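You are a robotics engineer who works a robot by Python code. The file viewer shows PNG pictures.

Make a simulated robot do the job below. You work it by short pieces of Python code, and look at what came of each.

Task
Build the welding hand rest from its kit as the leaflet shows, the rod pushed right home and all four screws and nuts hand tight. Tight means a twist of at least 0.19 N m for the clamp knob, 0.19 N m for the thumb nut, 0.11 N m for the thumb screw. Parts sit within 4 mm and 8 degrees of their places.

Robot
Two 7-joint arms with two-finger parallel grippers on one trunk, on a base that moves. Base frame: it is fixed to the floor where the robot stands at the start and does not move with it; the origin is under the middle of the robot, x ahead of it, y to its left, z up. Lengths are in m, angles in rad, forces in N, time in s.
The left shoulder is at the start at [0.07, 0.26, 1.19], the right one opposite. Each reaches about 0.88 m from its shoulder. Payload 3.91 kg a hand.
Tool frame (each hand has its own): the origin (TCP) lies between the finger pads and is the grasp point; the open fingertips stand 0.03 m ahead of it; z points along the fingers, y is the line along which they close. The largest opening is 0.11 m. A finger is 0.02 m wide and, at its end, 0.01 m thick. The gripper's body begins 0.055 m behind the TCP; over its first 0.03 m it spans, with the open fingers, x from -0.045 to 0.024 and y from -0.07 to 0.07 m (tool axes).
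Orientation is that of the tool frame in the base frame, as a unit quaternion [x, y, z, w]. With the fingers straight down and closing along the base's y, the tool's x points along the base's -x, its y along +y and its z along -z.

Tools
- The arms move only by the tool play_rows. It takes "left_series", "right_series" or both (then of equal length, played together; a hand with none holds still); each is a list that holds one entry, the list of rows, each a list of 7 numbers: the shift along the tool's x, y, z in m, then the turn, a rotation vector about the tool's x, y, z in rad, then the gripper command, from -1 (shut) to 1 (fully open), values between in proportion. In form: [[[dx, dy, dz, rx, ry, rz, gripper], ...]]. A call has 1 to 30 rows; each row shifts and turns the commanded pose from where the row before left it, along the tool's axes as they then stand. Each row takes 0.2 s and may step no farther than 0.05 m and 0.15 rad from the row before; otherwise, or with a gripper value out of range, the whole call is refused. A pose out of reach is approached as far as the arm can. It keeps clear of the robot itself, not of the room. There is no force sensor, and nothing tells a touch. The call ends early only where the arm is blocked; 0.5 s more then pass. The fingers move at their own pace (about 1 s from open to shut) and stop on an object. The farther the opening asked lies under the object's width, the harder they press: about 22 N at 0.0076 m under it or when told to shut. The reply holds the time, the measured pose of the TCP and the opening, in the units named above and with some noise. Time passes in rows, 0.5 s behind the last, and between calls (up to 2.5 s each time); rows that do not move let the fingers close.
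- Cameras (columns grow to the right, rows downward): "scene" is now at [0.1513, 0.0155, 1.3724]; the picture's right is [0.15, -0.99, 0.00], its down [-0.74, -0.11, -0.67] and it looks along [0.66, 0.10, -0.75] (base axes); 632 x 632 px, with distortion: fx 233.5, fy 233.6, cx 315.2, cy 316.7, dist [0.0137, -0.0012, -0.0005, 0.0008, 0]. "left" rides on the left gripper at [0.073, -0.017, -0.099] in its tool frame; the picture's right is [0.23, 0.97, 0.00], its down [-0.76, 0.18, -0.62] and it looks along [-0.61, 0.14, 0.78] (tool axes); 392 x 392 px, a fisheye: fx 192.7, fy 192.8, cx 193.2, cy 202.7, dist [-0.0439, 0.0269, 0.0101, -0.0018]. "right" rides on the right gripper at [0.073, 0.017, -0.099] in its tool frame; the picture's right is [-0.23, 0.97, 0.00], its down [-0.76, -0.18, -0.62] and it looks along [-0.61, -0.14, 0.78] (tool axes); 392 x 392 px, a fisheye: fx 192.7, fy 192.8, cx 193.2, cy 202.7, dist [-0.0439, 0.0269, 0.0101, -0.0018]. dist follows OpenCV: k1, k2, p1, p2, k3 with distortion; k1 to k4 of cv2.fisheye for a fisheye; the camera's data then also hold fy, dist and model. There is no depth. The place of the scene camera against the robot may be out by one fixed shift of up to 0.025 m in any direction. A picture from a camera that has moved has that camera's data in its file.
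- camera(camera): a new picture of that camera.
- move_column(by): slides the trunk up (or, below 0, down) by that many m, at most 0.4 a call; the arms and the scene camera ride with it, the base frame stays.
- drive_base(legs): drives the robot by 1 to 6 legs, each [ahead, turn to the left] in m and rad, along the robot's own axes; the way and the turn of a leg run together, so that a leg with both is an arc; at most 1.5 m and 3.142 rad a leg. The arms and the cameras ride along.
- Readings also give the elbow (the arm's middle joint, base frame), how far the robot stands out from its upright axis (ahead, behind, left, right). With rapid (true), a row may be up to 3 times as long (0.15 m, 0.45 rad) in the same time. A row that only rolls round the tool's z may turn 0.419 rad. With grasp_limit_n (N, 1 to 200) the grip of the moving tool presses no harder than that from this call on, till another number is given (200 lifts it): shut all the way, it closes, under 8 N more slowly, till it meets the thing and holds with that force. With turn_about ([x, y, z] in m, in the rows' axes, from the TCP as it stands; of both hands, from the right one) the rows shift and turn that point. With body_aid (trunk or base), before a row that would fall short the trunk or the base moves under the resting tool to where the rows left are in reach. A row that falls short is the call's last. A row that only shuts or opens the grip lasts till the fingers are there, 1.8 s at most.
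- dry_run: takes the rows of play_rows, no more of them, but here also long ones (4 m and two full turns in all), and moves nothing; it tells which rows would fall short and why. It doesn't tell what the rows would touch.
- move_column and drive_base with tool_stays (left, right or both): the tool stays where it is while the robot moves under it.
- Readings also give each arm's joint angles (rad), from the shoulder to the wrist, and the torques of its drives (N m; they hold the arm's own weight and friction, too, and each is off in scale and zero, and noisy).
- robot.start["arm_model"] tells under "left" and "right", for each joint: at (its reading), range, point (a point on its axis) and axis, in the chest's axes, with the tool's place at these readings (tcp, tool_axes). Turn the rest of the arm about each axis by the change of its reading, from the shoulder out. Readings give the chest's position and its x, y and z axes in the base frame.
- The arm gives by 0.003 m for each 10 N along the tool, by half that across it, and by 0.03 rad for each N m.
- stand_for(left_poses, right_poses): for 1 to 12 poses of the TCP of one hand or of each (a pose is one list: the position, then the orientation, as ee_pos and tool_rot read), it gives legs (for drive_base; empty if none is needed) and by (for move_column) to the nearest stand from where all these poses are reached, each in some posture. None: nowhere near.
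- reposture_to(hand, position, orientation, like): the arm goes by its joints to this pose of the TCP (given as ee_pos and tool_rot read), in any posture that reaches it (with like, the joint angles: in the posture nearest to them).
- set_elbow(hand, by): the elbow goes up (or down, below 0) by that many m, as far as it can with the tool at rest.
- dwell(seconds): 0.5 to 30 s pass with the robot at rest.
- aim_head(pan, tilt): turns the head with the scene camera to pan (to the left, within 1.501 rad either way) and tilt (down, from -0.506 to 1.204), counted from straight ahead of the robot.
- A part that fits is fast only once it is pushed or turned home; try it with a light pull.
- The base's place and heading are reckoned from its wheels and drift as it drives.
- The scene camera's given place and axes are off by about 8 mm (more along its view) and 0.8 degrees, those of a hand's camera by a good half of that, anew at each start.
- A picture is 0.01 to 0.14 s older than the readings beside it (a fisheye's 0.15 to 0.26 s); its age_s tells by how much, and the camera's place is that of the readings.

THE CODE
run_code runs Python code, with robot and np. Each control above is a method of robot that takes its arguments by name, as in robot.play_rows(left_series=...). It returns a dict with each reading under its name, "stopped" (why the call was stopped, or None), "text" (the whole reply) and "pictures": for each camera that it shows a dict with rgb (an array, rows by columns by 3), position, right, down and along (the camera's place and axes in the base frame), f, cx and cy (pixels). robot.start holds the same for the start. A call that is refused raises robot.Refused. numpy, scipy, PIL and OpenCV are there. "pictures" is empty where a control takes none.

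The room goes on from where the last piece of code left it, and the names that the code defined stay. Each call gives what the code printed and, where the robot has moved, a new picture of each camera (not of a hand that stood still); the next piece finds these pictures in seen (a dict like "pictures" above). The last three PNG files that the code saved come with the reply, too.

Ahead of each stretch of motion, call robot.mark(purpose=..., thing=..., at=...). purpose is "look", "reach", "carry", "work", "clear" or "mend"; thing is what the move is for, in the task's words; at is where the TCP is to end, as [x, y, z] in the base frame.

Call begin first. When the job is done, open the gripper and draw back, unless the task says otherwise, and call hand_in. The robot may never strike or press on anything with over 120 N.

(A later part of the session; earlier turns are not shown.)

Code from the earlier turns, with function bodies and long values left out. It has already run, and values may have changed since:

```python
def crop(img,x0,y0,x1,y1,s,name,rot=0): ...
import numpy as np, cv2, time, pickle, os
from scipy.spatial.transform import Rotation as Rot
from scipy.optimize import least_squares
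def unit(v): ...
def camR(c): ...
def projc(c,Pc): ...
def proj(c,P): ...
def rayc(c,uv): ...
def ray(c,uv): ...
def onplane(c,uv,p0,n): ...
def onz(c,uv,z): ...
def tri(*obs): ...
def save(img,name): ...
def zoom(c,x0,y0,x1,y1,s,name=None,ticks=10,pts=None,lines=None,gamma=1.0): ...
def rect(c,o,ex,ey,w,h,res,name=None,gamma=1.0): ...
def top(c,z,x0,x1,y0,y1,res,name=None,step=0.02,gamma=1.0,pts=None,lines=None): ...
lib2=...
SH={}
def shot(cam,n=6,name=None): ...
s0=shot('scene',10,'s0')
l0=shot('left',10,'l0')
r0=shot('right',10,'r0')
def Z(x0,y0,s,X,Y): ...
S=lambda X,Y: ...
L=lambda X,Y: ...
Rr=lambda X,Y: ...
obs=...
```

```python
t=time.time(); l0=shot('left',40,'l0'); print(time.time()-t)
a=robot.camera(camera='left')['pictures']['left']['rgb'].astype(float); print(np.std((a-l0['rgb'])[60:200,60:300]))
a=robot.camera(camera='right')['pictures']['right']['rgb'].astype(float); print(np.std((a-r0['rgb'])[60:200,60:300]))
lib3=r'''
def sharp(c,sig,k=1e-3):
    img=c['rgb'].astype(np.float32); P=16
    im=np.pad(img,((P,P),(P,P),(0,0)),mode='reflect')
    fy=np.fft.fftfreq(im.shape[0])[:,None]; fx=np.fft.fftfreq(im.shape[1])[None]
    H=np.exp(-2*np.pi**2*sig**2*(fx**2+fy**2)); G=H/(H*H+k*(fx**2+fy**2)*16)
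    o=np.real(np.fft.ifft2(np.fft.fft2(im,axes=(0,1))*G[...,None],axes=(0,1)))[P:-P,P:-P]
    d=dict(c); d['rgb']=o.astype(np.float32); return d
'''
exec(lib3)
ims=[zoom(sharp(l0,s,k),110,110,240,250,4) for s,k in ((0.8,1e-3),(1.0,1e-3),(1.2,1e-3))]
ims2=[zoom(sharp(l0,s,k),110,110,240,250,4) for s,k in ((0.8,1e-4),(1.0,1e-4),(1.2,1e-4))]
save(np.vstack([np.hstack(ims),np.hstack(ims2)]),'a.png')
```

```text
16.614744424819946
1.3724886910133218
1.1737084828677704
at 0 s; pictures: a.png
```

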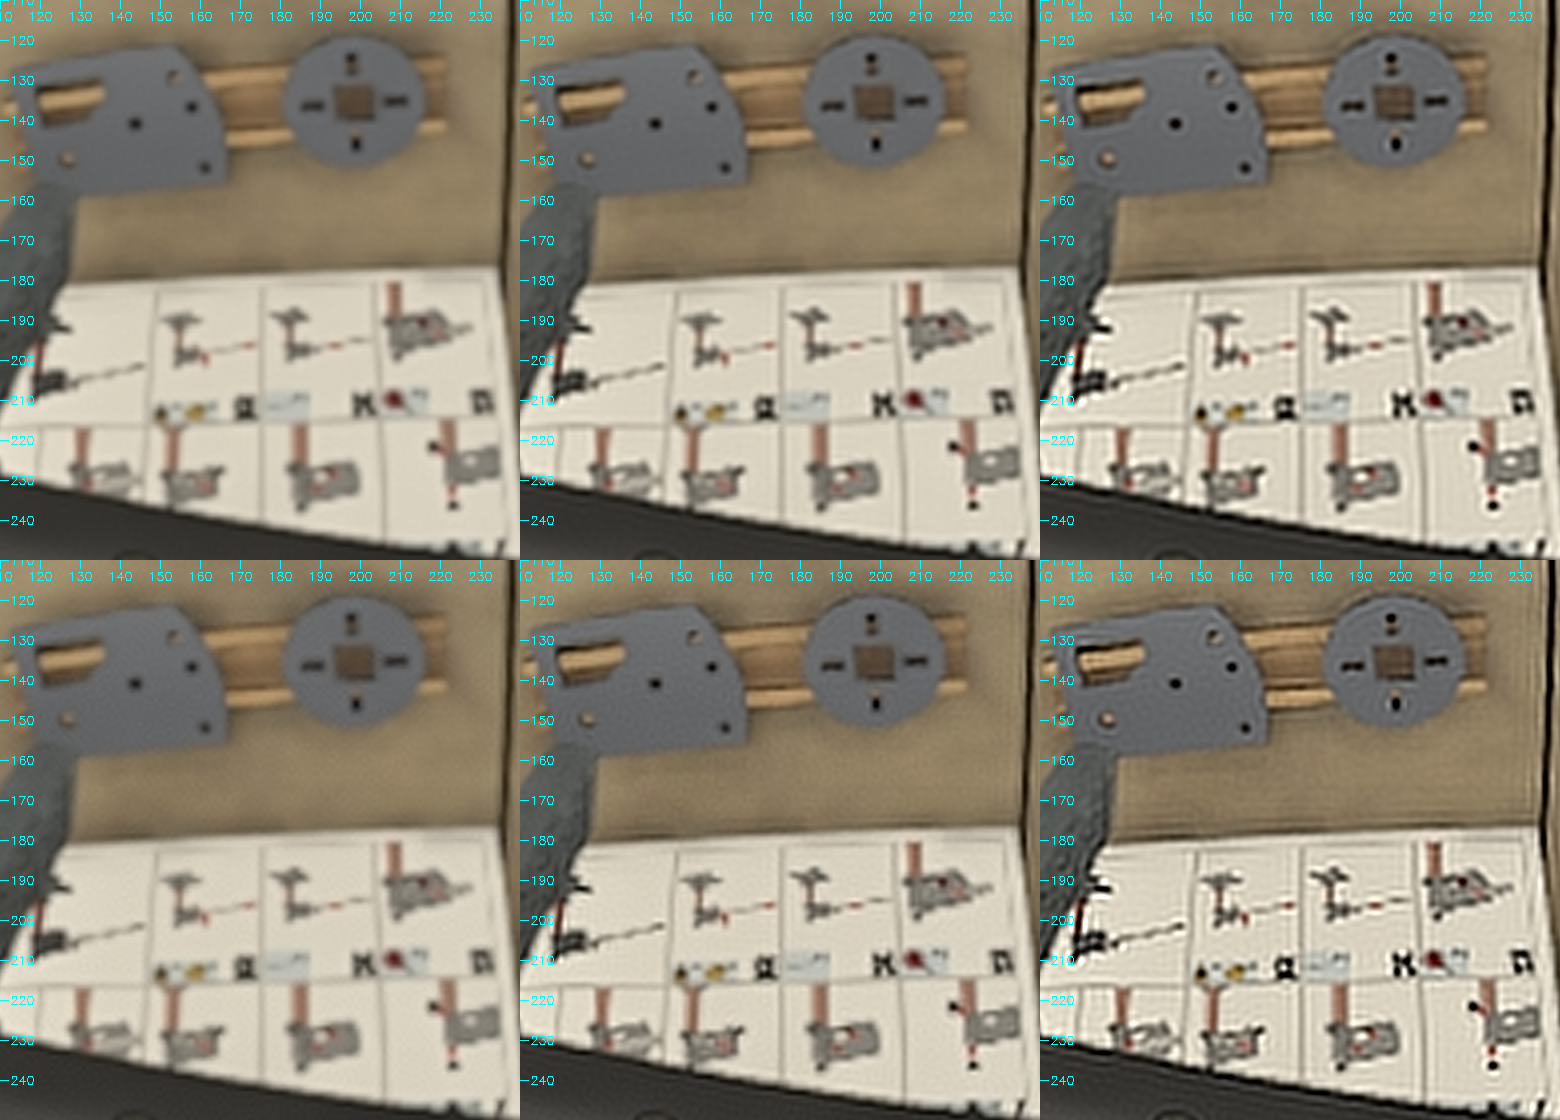

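```python
lib4=r'''
AM=robot.start['arm_model']
ST={}
def upd(r):
    for k,v in r.items():
        if k not in('pictures','arm_model'): ST[k]=v
    return r
def fk(h,q,chest=None,full=False):
    m=AM[h]; R=np.eye(3); t=np.zeros(3); pts=[]; axs=[]
    for i in range(7):
        p=np.array(m['point'][i]); a=unit(m['axis'][i])
        pts.append(R@p+t); axs.append(R@a)
        Ri=Rot.from_rotvec(a*(q[i]-m['at'][i])).as_matrix()
        t=R@(p-Ri@p)+t; R=R@Ri
    P=R@np.array(m['tcp'])+t; Rt=R@np.array(m['tool_axes']).T
    cp,cR=chest if chest is not None else (np.array(ST['chest position']),np.array(ST['chest axes']).T)
    P=cp+cR@P; Rt=cR@Rt
    if full: return P,Rt,np.array(pts)@cR.T+cp,np.array(axs)@cR.T
    return P,Rt
def rv(R): return Rot.from_matrix(R).as_rotvec()
def RV(v): return Rot.from_rotvec(np.array(v,float)).as_matrix()
def Rz(d): return RV([0,0,np.radians(d)])
def Ry(d): return RV([0,np.radians(d),0])
def Rx(d): return RV([np.radians(d),0,0])
def ik(h,P,R,q0,chest=None,it=80,mg=0.03):
    rg=np.array(AM[h]['range']); lo=rg[:,0]+mg; hi=rg[:,1]-mg; q=np.clip(np.array(q0,float),lo,hi)
    for k in range(it):
        p,Rt,pts,axs=fk(h,q,chest,True)
        e=np.r_[P-p,0.3*rv(R@Rt.T)]
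        if np.linalg.norm(e)<2e-5: break
        J=np.vstack([np.cross(axs,p-pts).T,0.3*axs.T]); w=np.ones(7)
        for _ in range(4):
            Jw=J*w; dq=w*(Jw.T@np.linalg.solve(Jw@Jw.T+1e-4*np.eye(6),e))
            bad=((q<=lo+1e-9)&(dq<0))|((q>=hi-1e-9)&(dq>0))
            if not bad.any(): break
            w[bad]=0
        n=np.abs(dq).max()
        if n>0.3: dq*=0.3/n
        q=np.clip(q+dq,lo,hi)
    return q,np.linalg.norm(e)
def margin(h,q):
    rg=np.array(AM[h]['range']); return np.minimum(q-rg[:,0],rg[:,1]-q)
def iks(h,P,R,n=30,chest=None,seed=0):
    rng=np.random.default_rng(seed); rg=np.array(AM[h]['range']); out=[]
    for i in range(n):
        q,e=ik(h,np.array(P,float),R,rng.uniform(rg[:,0],rg[:,1]),chest,60)
        if e<1e-3: out.append(q)
    out.sort(key=lambda q:-margin(h,q).min()); return out
def mkR(z,x=None,y=None):
    z=unit(z)
    if x is not None:
        x=np.array(x,float); x=unit(x-z*(x@z)); y=np.cross(z,x)
    else:
        y=np.array(y,float); y=unit(y-z*(y@z)); x=np.cross(y,z)
    return np.stack([x,y,z],1)
def meas(h): return np.array(ST[h+'_ee_pos'],float),Rot.from_quat(ST[h+'_tool_rot']).as_matrix()
def Q(h): return np.array(ST[h+'_joint angles'],float)
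def quat(R): return [float(v) for v in Rot.from_matrix(R).as_quat()]
'''
exec(lib4); upd(robot.start)
for h in('left','right'): print(fk(h,Q(h)),meas(h))
# leaflet plane
BL=np.array([0.626,0.5636,0.818]); BR=np.array([0.740,0.153,0.818]); ex=unit(BR-BL)
# top corners from scene camera: rectangle constraint
s=dict(s0); s['position']=s0['position']+(BL-onz(s0,(170.3,305.4),0.818)+BR-onz(s0,(299.5,293.3),0.818))/2
TL=onplane(s,(141,202.5),BL,ex); TR=onplane(s,(290.3,194),BR,ex); print(TL,TR,TL-BL,TR-BR,np.linalg.norm(BR-BL))
print(s['position']-s0['position'])
```

```text
(array([0.4897, 0.4241, 1.1248]), array([[-1.    ,  0.0001,  0.0001],
       [ 0.0001,  1.    , -0.0005],
       [-0.0001, -0.0005, -1.    ]])) (array([0.4901, 0.4236, 1.1256]), array([[-1.   ,  0.   , -0.002],
       [ 0.   ,  1.   ,  0.   ],
       [ 0.002,  0.   , -1.   ]]))
(array([ 0.3147, -0.0252,  1.1662]), array([[-1.    ,  0.0003,  0.0003],
       [ 0.0003,  1.    , -0.0007],
       [-0.0003, -0.0007, -1.    ]])) (array([ 0.3148, -0.0248,  1.1667]), array([[-1.   ,  0.002,  0.   ],
       [ 0.002,  1.   ,  0.   ],
       [ 0.   ,  0.   , -1.   ]]))
[0.7615 0.6012 1.0882] [0.9602 0.2141 1.0607] [0.1355 0.0376 0.2702] [0.2202 0.0611 0.2427] 0.42613185752769056
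[ 0.0039 -0.0073  0.    ]
at 0 s; pictures: none, as the robot has not moved
```

```python
lib5=r'''
from scipy.spatial.transform import Slerp
DOWN=np.diag([-1.,1,-1])
CAMP={'left':np.array([0.073,-0.017,-0.099]),'right':np.array([0.073,0.017,-0.099])}
def g2c(g): return float(np.clip(2*g/0.11-1,-1,1))
def densify(h,wps,blend=0.04,start=None):
    """wps: list of (P,R,g) or (P,R,g,blend); None keeps the last. -> dense arrays"""
    P0,R0,g0=start if start is not None else CMD[h]
    W=[(np.array(P0),R0,g0,0)]
    for w in wps:
        P=W[-1][0] if w[0] is None else np.array(w[0],float)
        R=W[-1][1] if w[1] is None else w[1]
        g=W[-1][2] if (len(w)<3 or w[2] is None) else w[2]
        W.append((P,R,g,w[3] if len(w)>3 else blend))
    def lerp(a,b,t): return (a[0]+(b[0]-a[0])*t,a[1]@RV(rv(a[1].T@b[1])*t),a[2]+(b[2]-a[2])*t)
    def ln(a,b): return max(np.linalg.norm(b[0]-a[0]),np.linalg.norm(rv(a[1].T@b[1]))/3,1e-6)
    out=[W[0][:3]]; cur=W[0][:3]
    for i in range(1,len(W)):
        if i<len(W)-1 and W[i][3]>0:
            l0=ln(W[i-1],W[i]); l1=ln(W[i],W[i+1])
            A=lerp(W[i],W[i-1],min(0.5,W[i][3]/l0)); B=lerp(W[i],W[i+1],min(0.5,W[i][3]/l1))
            out+=[lerp(cur,A,t) for t in np.linspace(0,1,21)[1:]]
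            out+=[lerp(lerp(A,W[i],t),lerp(W[i],B,t),t) for t in np.linspace(0,1,21)[1:]]
            cur=B
        else:
            out+=[lerp(cur,W[i],t) for t in np.linspace(0,1,21)[1:]]; cur=W[i][:3]
    return out
def plen(D,v,w):
    s=[0]
    for a,b in zip(D[:-1],D[1:]):
        s.append(s[-1]+max(np.linalg.norm(b[0]-a[0])/v,np.linalg.norm(rv(a[1].T@b[1]))/w,abs(b[2]-a[2])/0.04,1e-9))
    return np.array(s)
def ease(n,e0=True,e1=True):
    w=np.ones(n)
    if n>=3:
        if e0: w[0]=0.45
        if e1: w[-1]=0.35
    if n>=6:
        if e0: w[1]=0.8
        if e1: w[-2]=0.7
    return w
def sample(D,s,n,e0=True,e1=True):
    w=ease(n,e0,e1); ts=np.cumsum(w)/w.sum()*s[-1]; out=[]
    for t in ts:
        i=min(max(np.searchsorted(s,t),1),len(s)-1); f=np.clip((t-s[i-1])/(s[i]-s[i-1]),0,1); a,b=D[i-1],D[i]
        out.append((a[0]+(b[0]-a[0])*f,a[1]@RV(rv(a[1].T@b[1])*f),a[2]+(b[2]-a[2])*f))
    out[-1]=D[-1]; return out
def nrows(s):
    n=1
    while ease(n).sum()<s[-1]-1e-6: n+=1
    return n
def torows(h,poses,start=None):
    P,R,g=start if start is not None else CMD[h]; rows=[]
    for Pn,Rn,gn in poses:
        rows.append([float(x) for x in np.r_[R.T@(Pn-P),rv(R.T@Rn),g2c(gn)]]); P,R=Pn,Rn
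    return rows
def plan(left=None,right=None,v=0.045,w=0.14,blend=0.04):
    D={h:densify(h,x,blend) for h,x in(('left',left),('right',right)) if x is not None}
    s={h:plen(d,v,w) for h,d in D.items()}; n=max(nrows(x) for x in s.values())
    return {h:sample(D[h],s[h],n) for h in D}
LOG=[]
def report(h):
    P,R=meas(h); Pc,Rc,g=CMD[h]
    print(h,'P',P,'err mm',np.round((P-Pc)*1000,1),'rot err deg',np.round(np.degrees(rv(R@Rc.T)),2),'gap',ST[h+'_finger_gap'],'\n   q',Q(h),'tq',np.array(ST[h+'_joint torques']))
def play(poses,quiet=False,**kw):
    n=len(next(iter(poses.values()))); k=int(np.ceil(n/30)); m=int(np.ceil(n/k))
    for i in range(0,n,m):
        a={h+'_series':[torows(h,p[i:i+m])] for h,p in poses.items()}
        r=upd(robot.play_rows(**a,**kw))
        for h,p in poses.items(): CMD[h]=p[i:i+m][-1]
        LOG.append((dict(ST),dict(CMD)))
        if r['stopped']:
            print('STOPPED',r['stopped'],'\n',r['text']); break
    if not quiet:
        for h in poses: report(h)
    return r
def dry(poses):
    n=len(next(iter(poses.values()))); st=int(np.ceil(n/30))
    idx=list(range(n-1,-1,-st))[::-1]
    r=robot.dry_run(**{h+'_series':[torows(h,[p[i] for i in idx])] for h,p in poses.items()})
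    print(n,'rows:',r['text']); return r
def go(left=None,right=None,v=0.045,w=0.14,blend=0.04,quiet=False,**kw):
    return play(plan(left,right,v,w,blend),quiet,**kw)
def simq(h,poses,q=None,chest=None):
    q=Q(h) if q is None else q; out=[]
    for P,R,g in poses:
        q,e=ik(h,P,R,q,chest); out.append(np.r_[q,e])
    return np.array(out)
'''
exec(lib5)
CMD={'left':(np.array([0.4900,0.4237,1.1252]),DOWN.copy(),0.11),'right':(np.array([0.3148,-0.0249,1.1665]),DOWN.copy(),0.11)}
def res(x):
    t,H=x; eu=np.cross(ex,[0,0,1]); back=-eu if eu[0]<0 else eu
    up=np.array([0,0,1])*np.cos(t)+back*np.sin(t)
    return np.r_[proj(s,BL+up*H)-(141,202.5),proj(s,BR+up*H)-(290.3,194)]
o=least_squares(res,[0.4,0.3]); print(np.degrees(o.x[0]),o.x[1],o.fun)
back=np.array([-ex[1],ex[0],0]); eu=np.array([0,0,1])*np.cos(o.x[0])+back*np.sin(o.x[0]); nL=np.cross(ex,eu); print(back,eu,nL)
def lookpose(u,hc,d,tilt):
    z=-nL*np.cos(np.radians(tilt))-eu*np.sin(np.radians(tilt)); R=mkR(z,x=-eu)
    C=BL+ex*u+eu*hc+nL*d; P=C-R@CAMP['left']
    tips=[(P+R@np.array([a,b,0.03])-BL)@nL for a in(-.01,.01) for b in(-.06,.06)]
    return P,R,min(tips),C
for u in(0.09,0.22,0.34): print(lookpose(u,0.14,0.175,12))
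P,R,_,_=lookpose(0.10,0.14,0.175,12)
pl=plan(left=[(P,R,0.11)],right=[([0.50,-0.40,1.15],Rz(10)@DOWN,0.11)])
dry(pl); print(simq('left',pl['left'])[::2]); print(simq('right',pl['right'])[::2])
```

```text
27.75333211399908 0.3072271139283461 [-0.0168 -0.991   0.6561  0.9887]
[0.9636 0.2675 0.    ] [0.4487 0.1246 0.885 ] [-0.8527 -0.2367  0.4657]
(array([0.6774, 0.5021, 1.0162]), array([[-0.6162, -0.2675,  0.7408],
       [-0.1711,  0.9636,  0.2057],
       [-0.7688,  0.    , -0.6395]]), np.float64(0.031562289167465084), array([0.5637, 0.4529, 1.0234]))
(array([0.7122, 0.3769, 1.0162]), array([[-0.6162, -0.2675,  0.7408],
       [-0.1711,  0.9636,  0.2057],
       [-0.7688,  0.    , -0.6395]]), np.float64(0.03156228916746509), array([0.5984, 0.3276, 1.0234]))
(array([0.7443, 0.2612, 1.0162]), array([[-0.6162, -0.2675,  0.7408],
       [-0.1711,  0.9636,  0.2057],
       [-0.7688,  0.    , -0.6395]]), np.float64(0.03156228916746505), array([0.6306, 0.212 , 1.0234]))
12 rows: right hand would fall short: row 6, 7, 8, 9, 10, 11, 12 (row 6: joint 3, 7 at its end (1 is at the shoulder); short by 0.042 m and 0.017 rad; another posture of the arm reaches the last pose; with body_aid the robot looks for a place from which the rows are in reach)
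[[-0.5194  2.4958  0.3967  1.7843 -1.0116  0.641   2.4368  0.    ]
 [-0.5622  2.4461  0.4116  1.7859 -0.9347  0.4519  2.5019  0.    ]
 [-0.6257  2.4011  0.4223  1.7819 -0.8425  0.2356  2.5531  0.    ]
 [-0.71    2.367   0.4322  1.764  -0.7374  0.0181  2.5825  0.    ]
 [-0.8181  2.3454  0.4457  1.7241 -0.6114 -0.1924  2.5895  0.    ]
 [-0.9291  2.3397  0.4612  1.6665 -0.4811 -0.3573  2.5781  0.    ]]
[[ 2.2053  0.145  -1.3349  2.1649 -1.4361  0.6918 -2.574   0.    ]
 [ 2.2259  0.3338 -1.4414  2.2109 -1.4361  0.6957 -2.7824  0.    ]
 [ 2.2657  0.5131 -1.5723  2.2494 -1.4361  0.6617 -2.972   0.0172]
 [ 2.2917  0.6371 -1.6451  2.3492 -1.4361  0.576  -2.972   0.0707]
 [ 2.336   0.7119 -1.7621  2.4145 -1.4361  0.464  -2.972   0.1279]
 [ 2.3772  0.7416 -1.8928  2.4469 -1.4361  0.3422 -2.972   0.1778]]
at 0 s; pictures: scene
```

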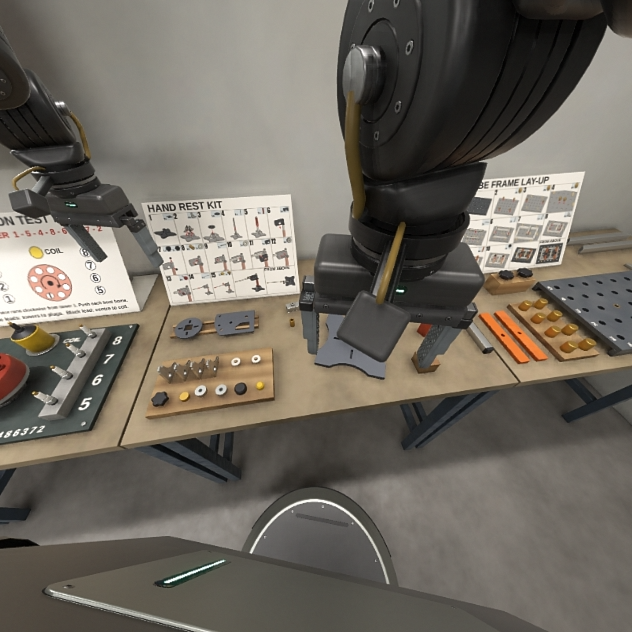

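```python
for pos,yaw,pit in (([0.50,-0.40,1.15],-30,0),([0.52,-0.38,1.17],-25,-15),([0.55,-0.38,1.18],-15,-25),([0.50,-0.38,1.12],-45,-15)):
    pl=plan(left=[(P,R,0.11)],right=[(pos,Rz(yaw)@Ry(pit)@DOWN,0.11)])
    dry(pl); print(simq('right',pl['right'])[-1])
```

```text
12 rows: right hand would fall short: row 9, 10, 11, 12 (row 9: joint 3, 7 at its end (1 is at the shoulder); short by 0.041 m and 0.052 rad; another posture of the arm reaches the last pose; with body_aid the robot looks for a place from which the rows are in reach)
[ 2.4432  0.7918 -2.1315  1.9972 -1.4361  0.4629 -2.972   0.0772]
11 rows: right hand would fall short: row 8, 9, 10, 11 (row 8: joint 3, 7 at its end (1 is at the shoulder); short by 0.019 m and 0.017 rad; another posture of the arm reaches the last pose; with body_aid the robot looks for a place from which the rows are in reach)
[ 2.4682  0.7345 -2.0989  2.0609 -1.4361  0.2678 -2.972   0.0621]
12 rows: right hand would fall short: row 8, 9, 10, 11, 12 (row 8: joint 3, 7 at its end (1 is at the shoulder); short by 0.035 m and 0.035 rad; another posture of the arm reaches the last pose; with body_aid the robot looks for a place from which the rows are in reach)
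[ 2.6918  0.5276 -2.5356  2.1126 -0.9952  0.1357 -2.972   0.0788]
11 rows: every row is in reach
[ 2.4038  0.743  -2.1822  1.9557 -1.4361  0.2883 -2.8743  0.    ]
at 0 s; pictures: scene
```

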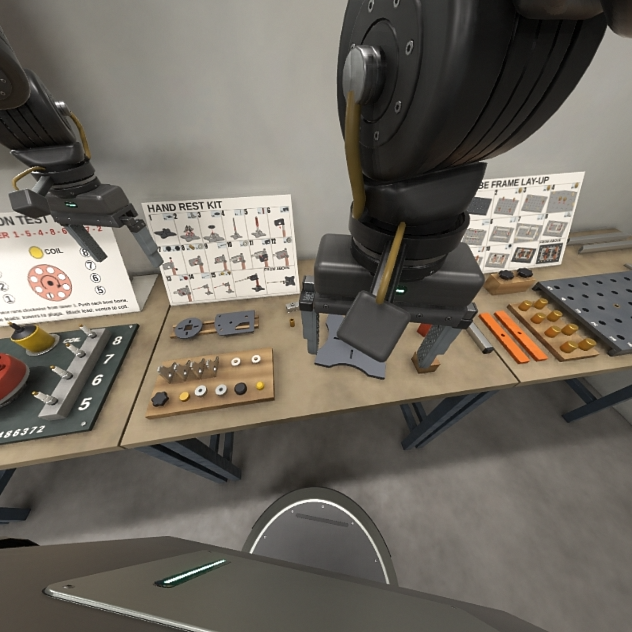

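```python
P,R,_,_=lookpose(0.11,0.135,0.17,12)
robot.mark(purpose='look',thing='leaflet',at=[float(x) for x in P])
r=go(left=[(P,R,0.11)]); print(r['text'])
l1=sharp(shot('left',30),1.1,1e-4); SH['l1']=l1
rect(l1,BL+eu*0.30-ex*0.01,ex,-eu,0.33,0.31,0.00025,'a.png');
```

```text
left P [0.6862 0.4866 1.0092] err mm [ 1.4  3.2 -0.2] rot err deg [0.05 0.23 0.01] gap 0.1101 
   q [-1.014  2.318  0.567  1.637 -0.503 -0.412  2.543] tq [23.53  5.43  9.89 -3.2   0.76 -0.45 -0.07]
clock: 2.4
left_ee_pos: [0.6862, 0.4866, 1.0092]
left_tool_rot: [-0.122, 0.898, 0.058, 0.419]
left_finger_gap: 0.1101
left_joint angles: [-1.014, 2.318, 0.567, 1.637, -0.503, -0.412, 2.543]
left_joint torques: [23.53, 5.43, 9.89, -3.2, 0.76, -0.45, -0.07]
left_elbow: [0.3135, 0.5279, 1.3113]
right_ee_pos: [0.3151, -0.0245, 1.1666]
right_tool_rot: [0.001, 1.0, 0.0, 0.0]
right_finger_gap: 0.1099
right_joint angles: [2.204, 0.096, -1.314, 2.143, -1.44, 0.688, -2.532]
right_joint torques: [16.13, 3.19, 5.72, -4.03, -0.02, 0.19, -0.06]
right_elbow: [0.3719, -0.2657, 1.421]
left joints allow a turn about the tool's z of: [5.76, -0.524]
trunk travel left (down, up): [-0.7, 0.24]
robot x, y, heading: [0.001, 0.0014, -0.003]
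stands out: [0.731, 0.284, 0.609, 0.343]
chest position: [-0.0007, 0.0003, 1.189]
chest axes: [[1.0, 0.0, -0.0002], [0.0, 1.0, -0.0002], [0.0002, 0.0002, 1.0]]
head pan, tilt: [0.15, 0.843]
at 2 s; pictures: scene, left, a.png
```

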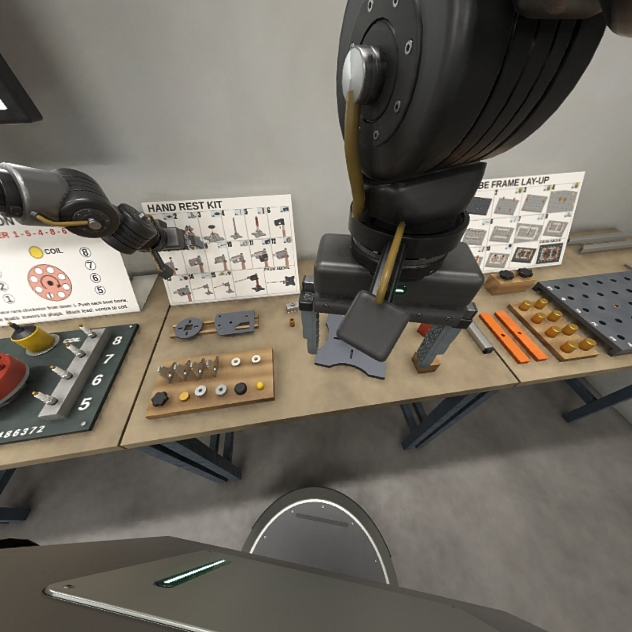

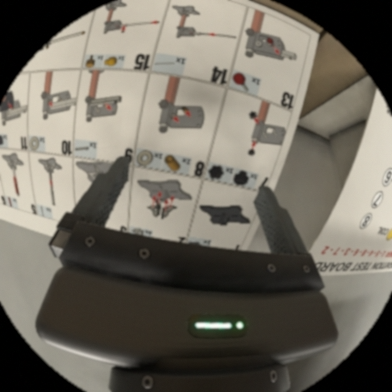

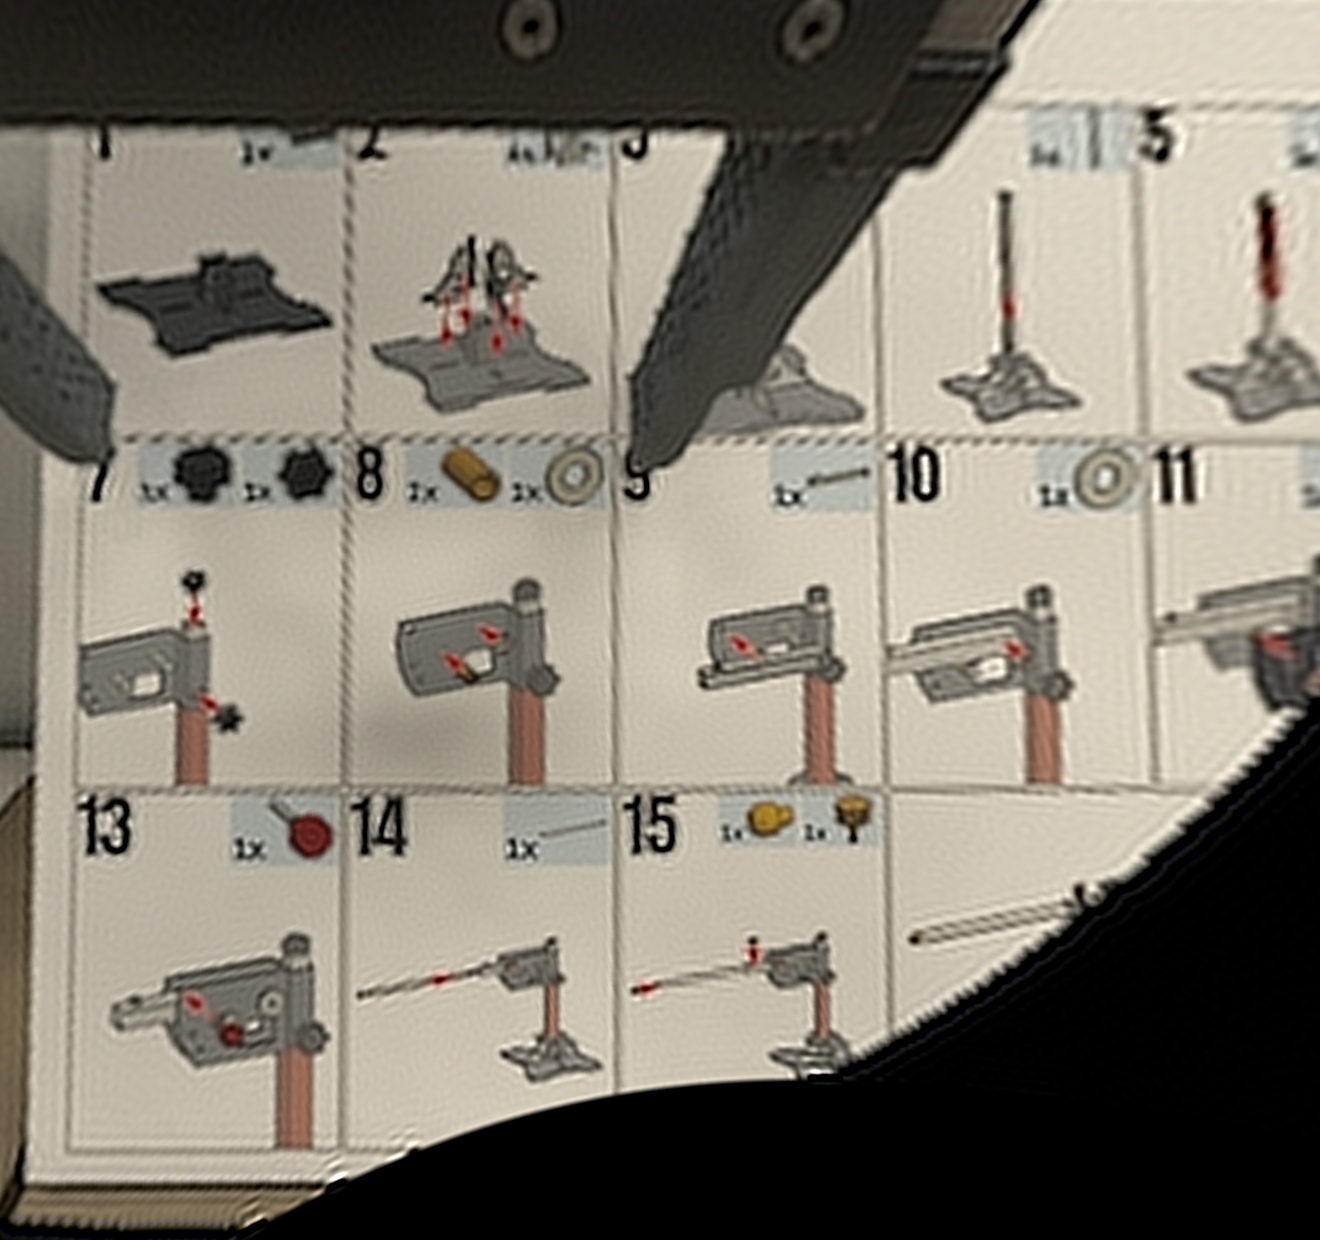

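```python
l1r=shot('left',40); print(l1r['position'],l1['position'],l1r['sd'])
l1=sharp(l1r,1.0,2e-4); SH['l1']=l1
rect(l1,BL+eu*0.195+ex*0.005,ex,-eu,0.145,0.10,0.0001,'a.png',gamma=0.8)
rect(l1,BL+eu*0.105+ex*0.005,ex,-eu,0.145,0.10,0.0001,'b.png',gamma=0.8)
rect(l1,BL+eu*0.28+ex*0.005,ex,-eu,0.145,0.10,0.0001,'c.png',gamma=0.8);
```

```text
[0.5707 0.4379 1.0173] [0.5707 0.4379 1.0173] [0. 0. 0.]
at 2 s; pictures: a.png, b.png, c.png
```

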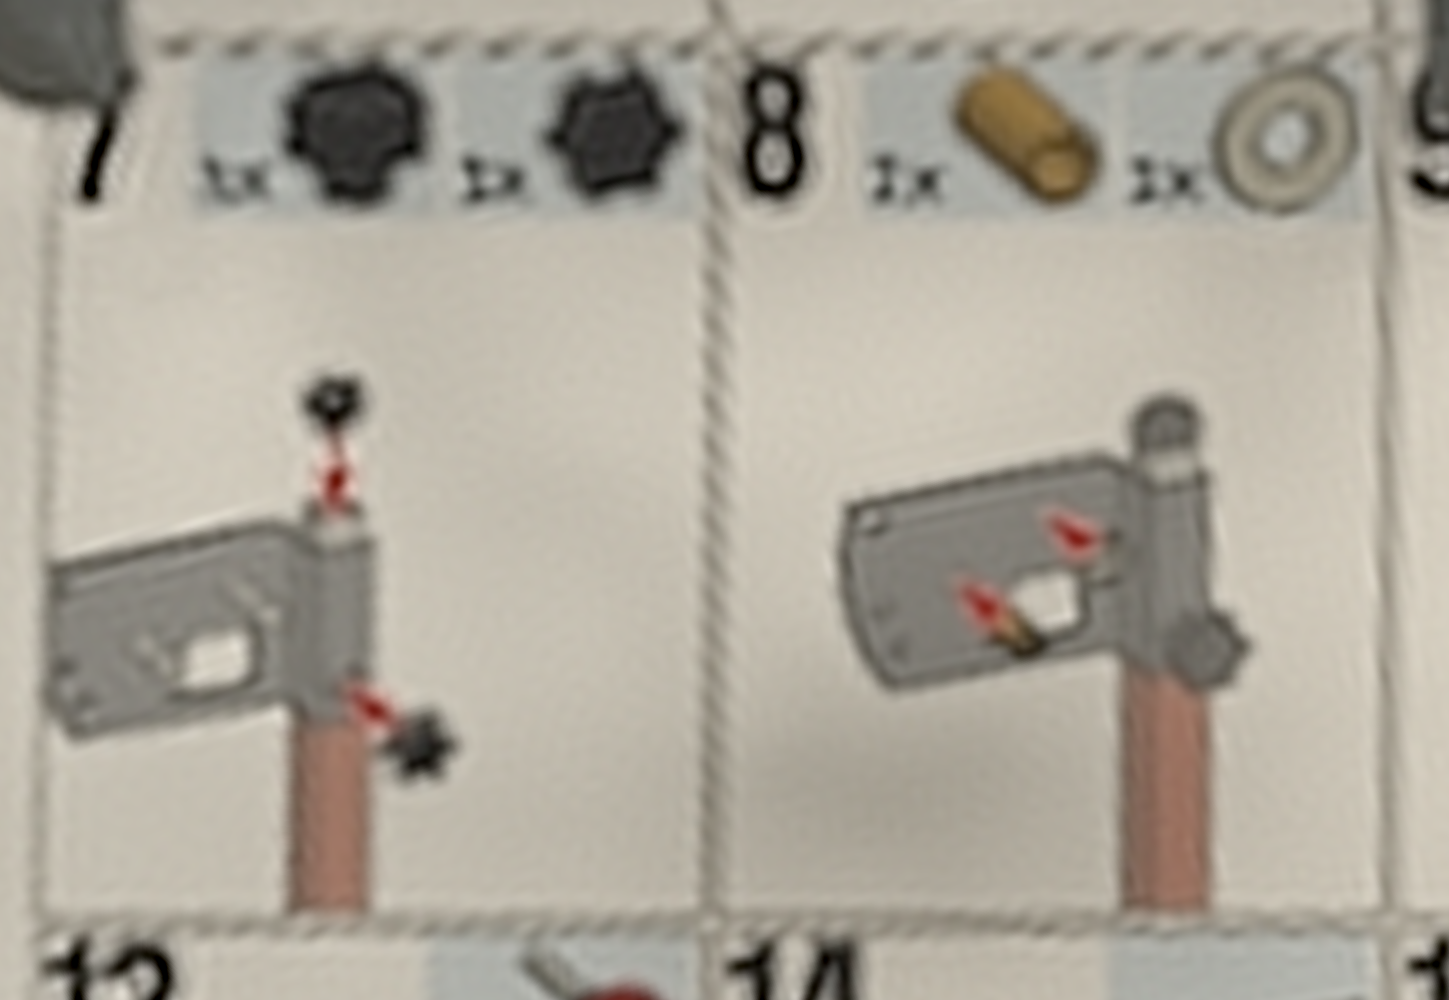

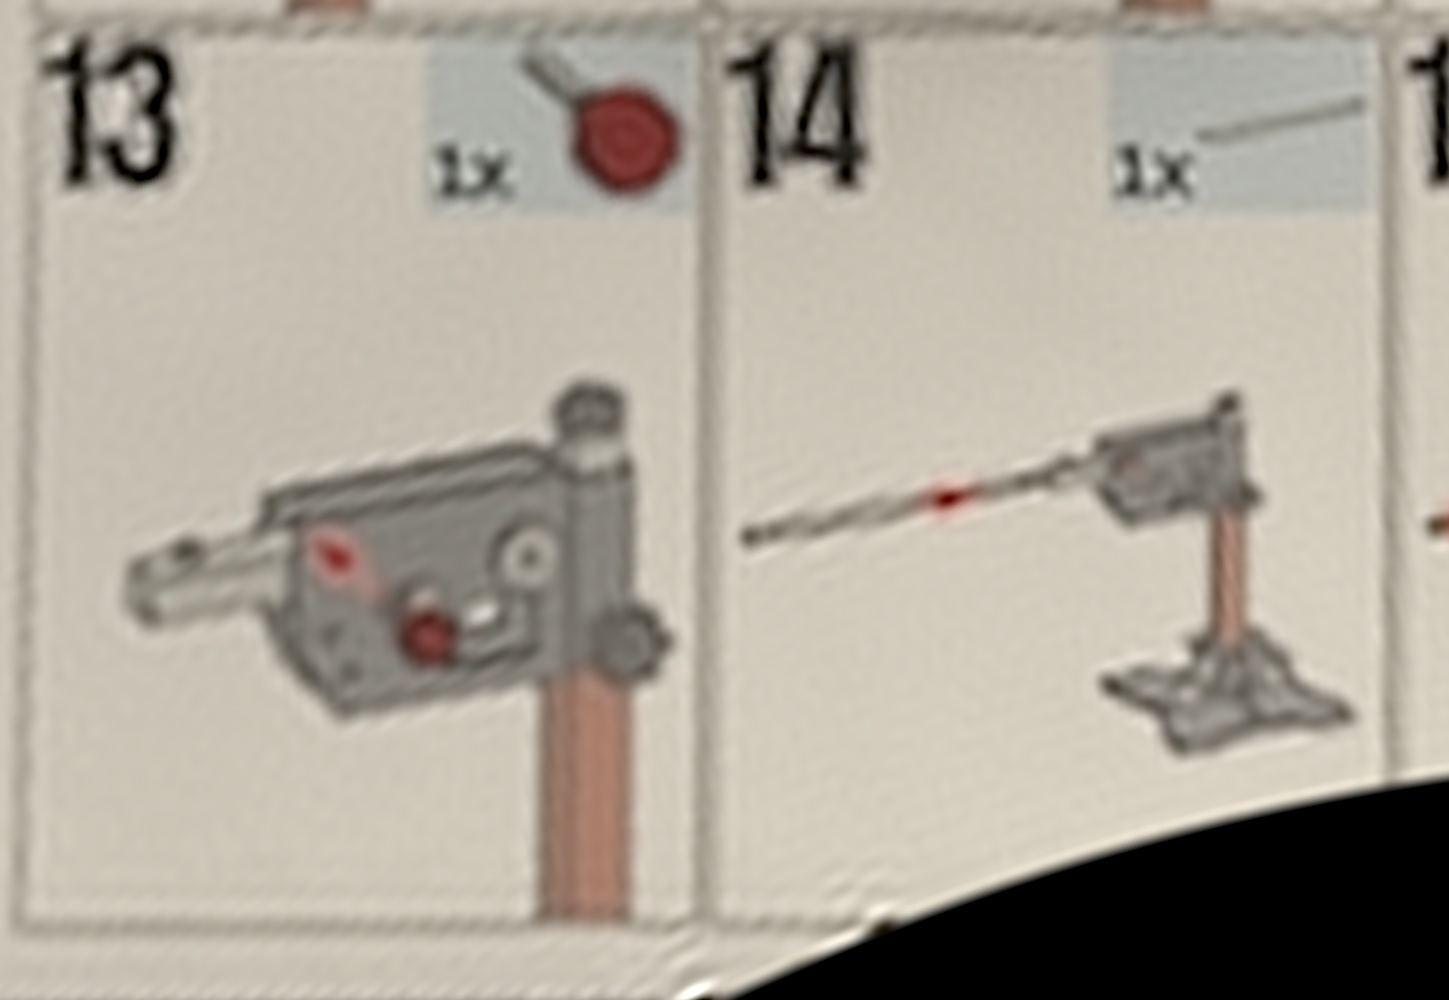

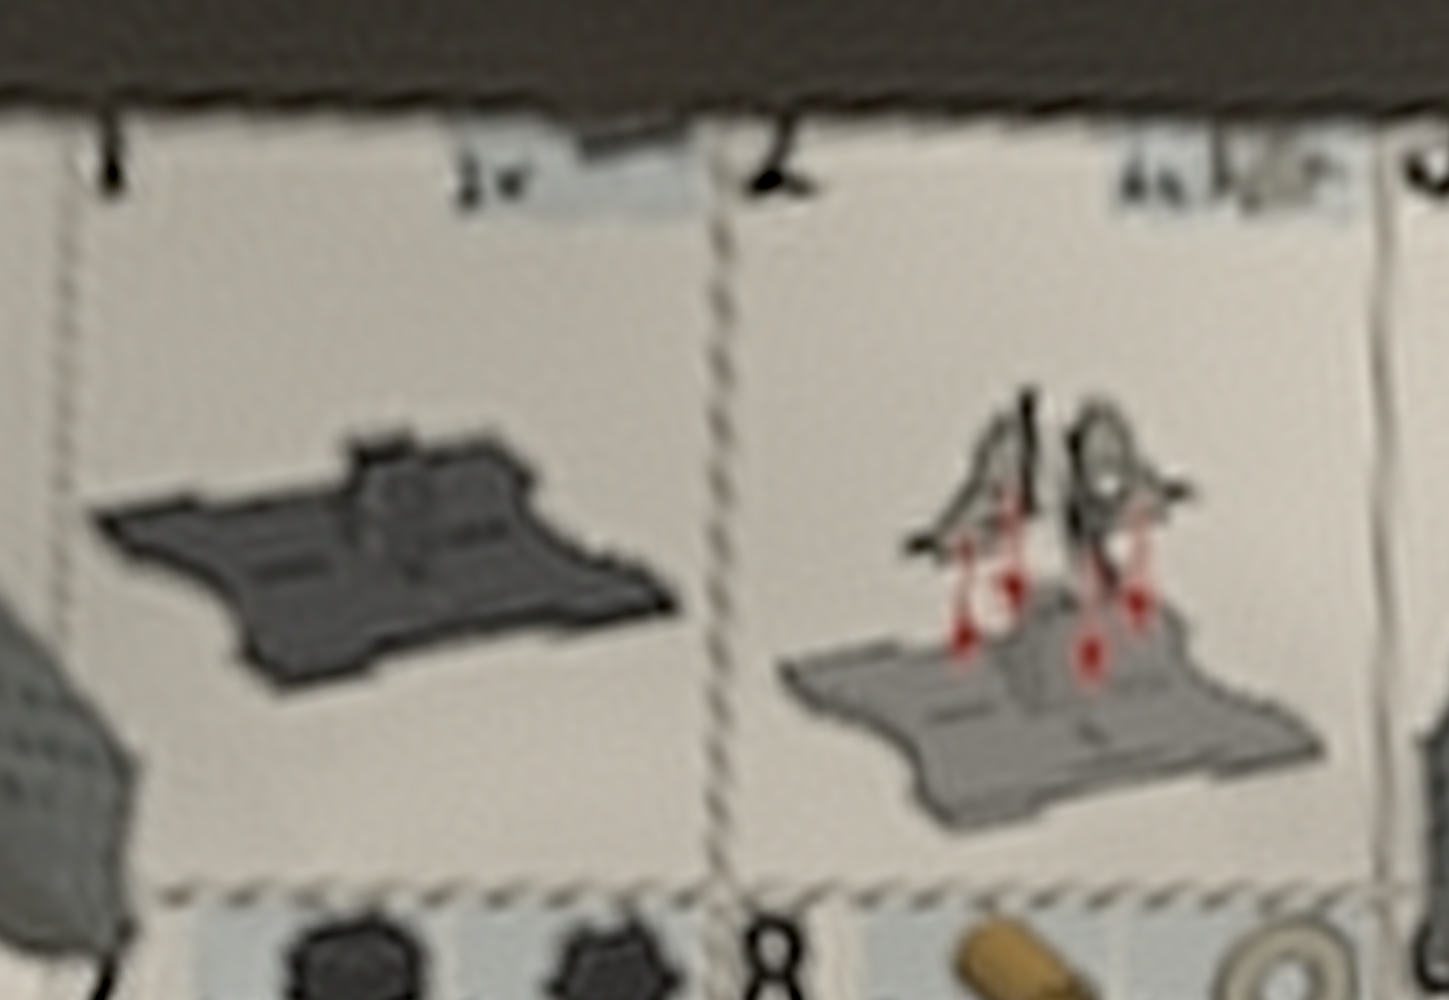

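```python
P2,R2,cl,_=lookpose(0.225,0.13,0.165,12); P3,R3,_,_=lookpose(0.35,0.13,0.165,12); print(cl)
robot.mark(purpose='look',thing='leaflet',at=[float(x) for x in P3])
print(robot.dry_run(left_series=[torows('left',[(P2,R2,0.11),(P3,R3,0.11)])])['text'])
go(left=[(P2,R2,0.11)])
l2=sharp(shot('left',40),1.0,2e-4); SH['l2']=l2
go(left=[(P3,R3,0.11)])
l3=sharp(shot('left',40),1.0,2e-4); SH['l3']=l3
rect(l2,BL+eu*0.28+ex*0.13,ex,-eu,0.17,0.27,0.00018,'a.png',gamma=0.8)
rect(l3,BL+eu*0.28+ex*0.26,ex,-eu,0.17,0.27,0.00018,'b.png',gamma=0.8);
```

```text
0.021562289167464967
left hand would fall short: row 2 (row 2: joint 1, 2 at its end (1 is at the shoulder); short by 0.111 m and 0.0 rad; another posture of the arm reaches the last pose; with body_aid the robot looks for a place from which the rows are in reach)
left P [0.7153 0.3746 1.0039] err mm [-2.3  1.4  1.2] rot err deg [0.05 0.23 0.01] gap 0.1101 
   q [-1.147  2.525  0.777  1.613 -0.716 -0.503  2.759] tq [26.54  2.9   9.73 -2.95  0.48 -0.39 -0.06]
left P [0.7211 0.3578 1.0039] err mm [-29.9 105.1   1.2] rot err deg [-0.05  0.21 -0.04] gap 0.1101 
   q [-1.157  2.566  0.791  1.595 -0.735 -0.499  2.789] tq [26.5   2.96  9.85 -3.27  0.46 -0.46 -0.06]
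at 5 s; pictures: scene, left, a.png, b.png
```

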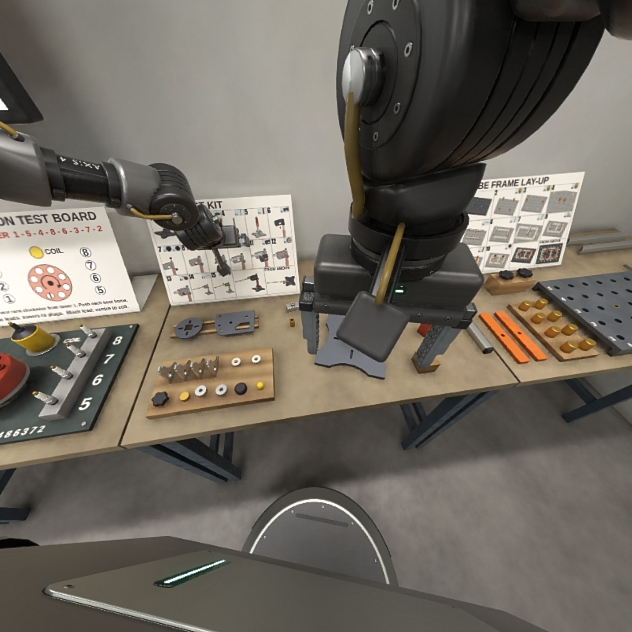

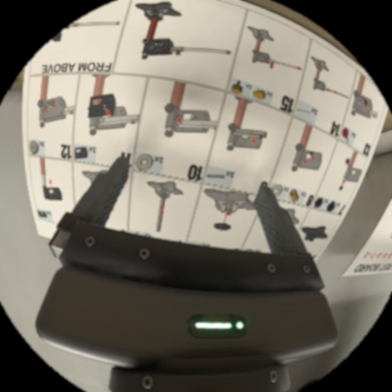

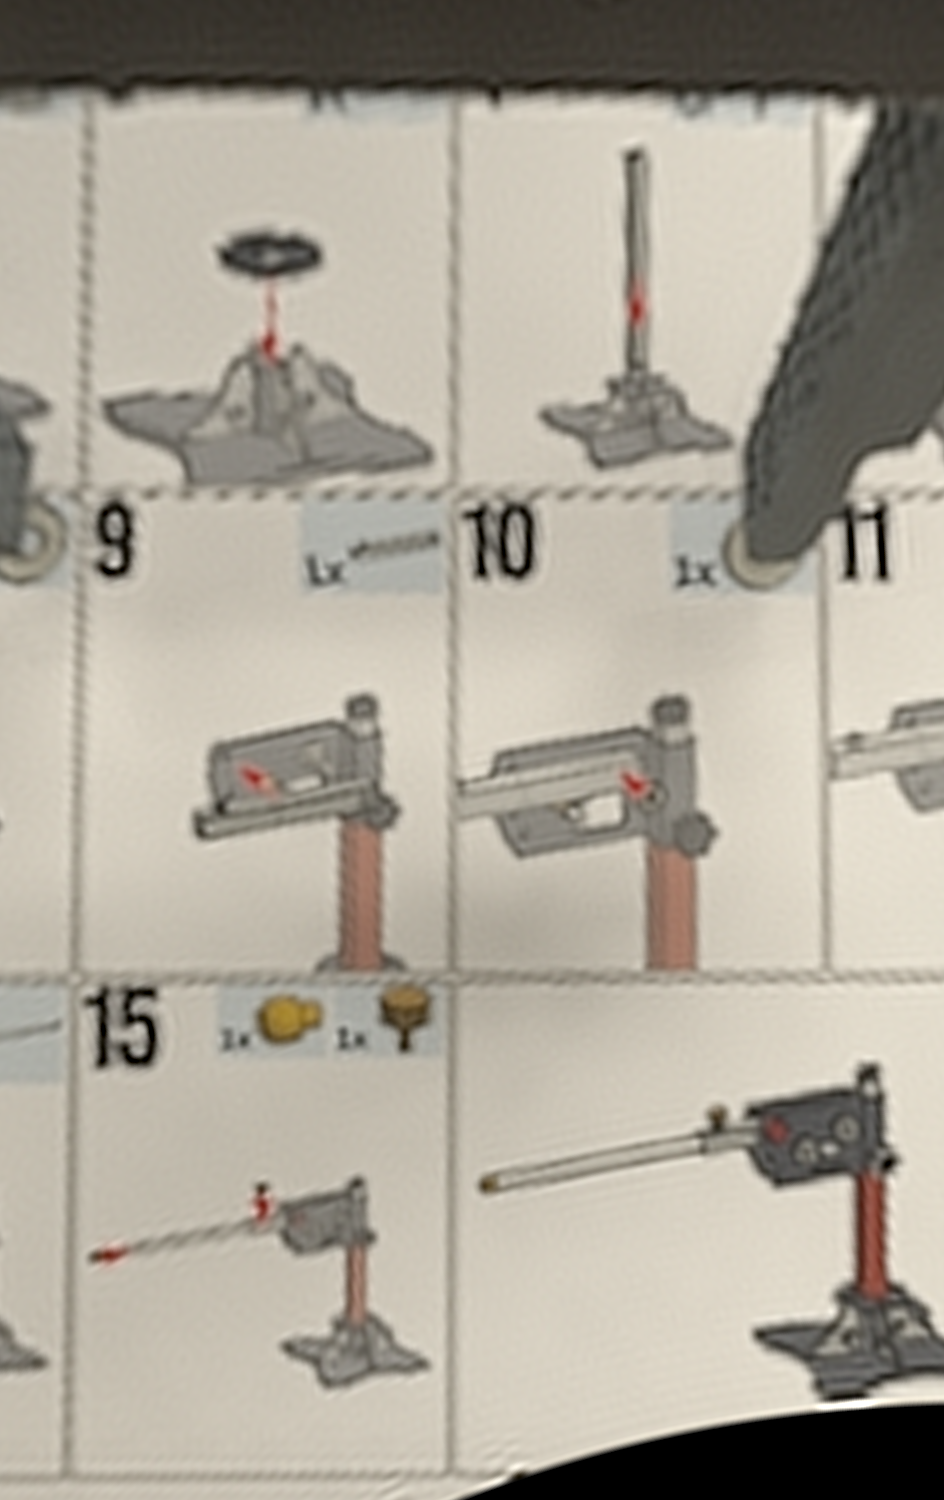

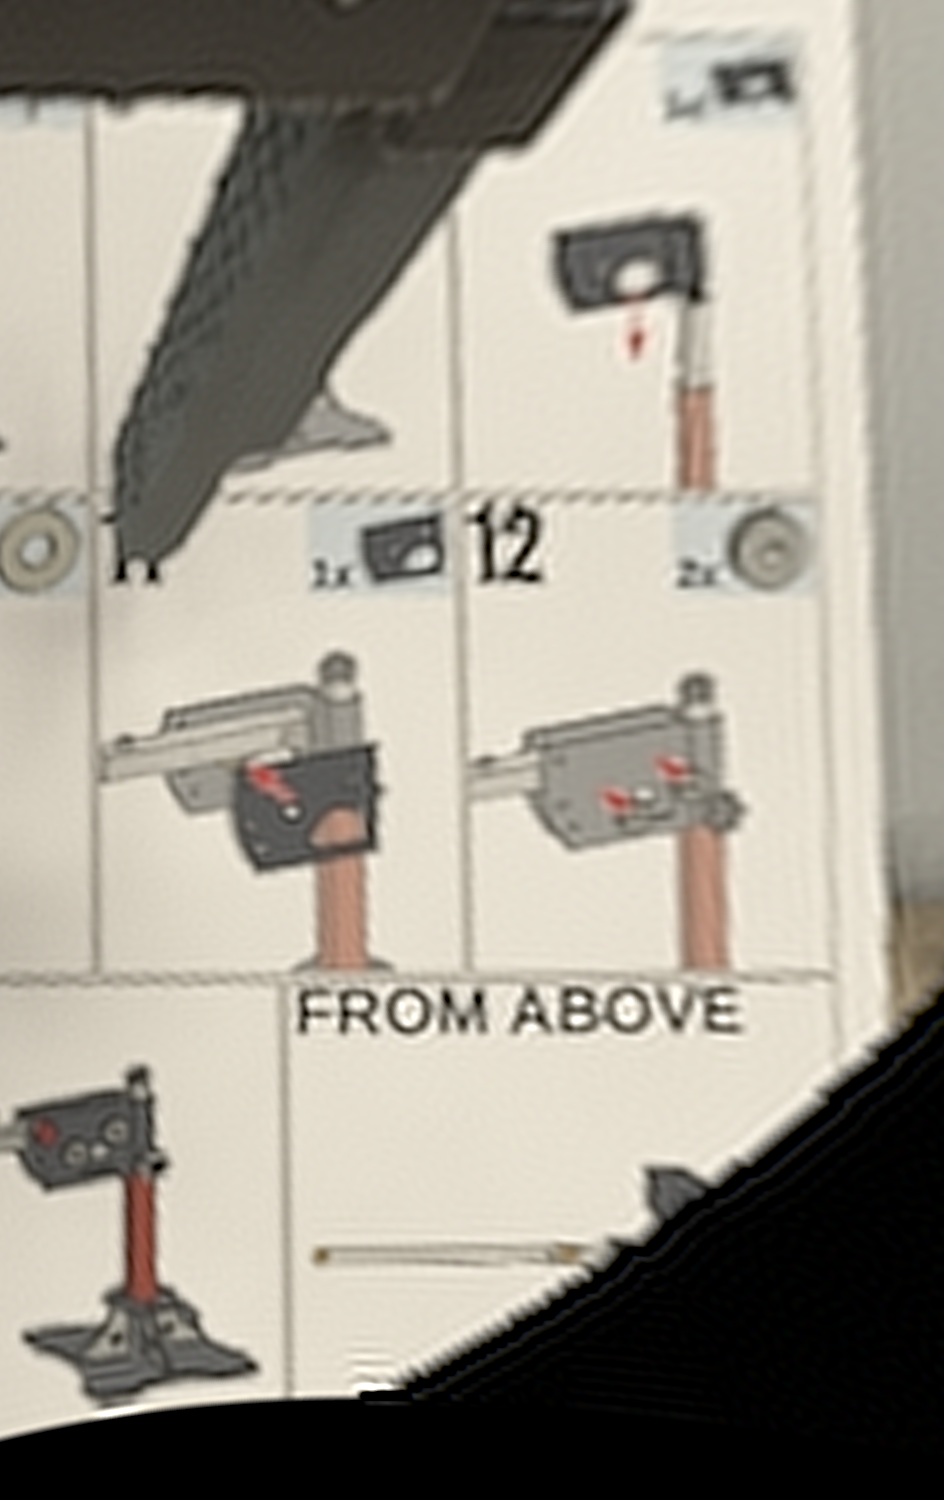

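```python
print(ST['text'])
rect(l2,BL+eu*0.165+ex*0.14,ex,-eu,0.145,0.07,0.0001,'a.png',gamma=0.8)
a=rect(l3,BL+eu*0.165+ex*0.27,ex,-eu,0.145,0.07,0.0001,gamma=0.8)
b=rect(l3,BL+eu*0.26+ex*0.27,ex,-eu,0.145,0.07,0.0001,gamma=0.8); save(np.vstack([b,a]),'b.png')
rect(l3,BL+eu*0.095+ex*0.14,ex,-eu,0.18,0.085,0.00011,'c.png',gamma=0.8);
```

```text
clock: 4.6
left_ee_pos: [0.7211, 0.3578, 1.0039]
left_tool_rot: [-0.122, 0.898, 0.057, 0.419]
left_finger_gap: 0.1101
left_joint angles: [-1.157, 2.566, 0.791, 1.595, -0.735, -0.499, 2.789]
left_joint torques: [26.5, 2.96, 9.85, -3.27, 0.46, -0.46, -0.06]
left_elbow: [0.3815, 0.4493, 1.3029]
left hand out of reach, approached as far as the arm can: row 1 (row 1: joint 1, 2 at its end (1 is at the shoulder); short by 0.005 m and 0.0 rad)
right_ee_pos: [0.3158, -0.0243, 1.167]
right_tool_rot: [0.001, 1.0, 0.0, 0.0]
right_finger_gap: 0.1099
right_joint angles: [2.203, 0.096, -1.314, 2.143, -1.44, 0.688, -2.532]
right_joint torques: [16.7, 3.74, 5.67, -3.76, 0.11, 0.17, -0.06]
right_elbow: [0.3724, -0.2682, 1.4206]
left joints allow a turn about the tool's z of: [5.76, -0.175]
trunk travel left (down, up): [-0.7, 0.24]
robot x, y, heading: [0.001, 0.0014, -0.003]
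stands out: [0.766, 0.284, 0.532, 0.342]
chest position: [-0.0003, 0.0007, 1.1903]
chest axes: [[1.0, 0.0, 0.0001], [0.0, 1.0, -0.0007], [-0.0001, 0.0007, 1.0]]
head pan, tilt: [0.15, 0.843]
at 5 s; pictures: a.png, b.png, c.png
```

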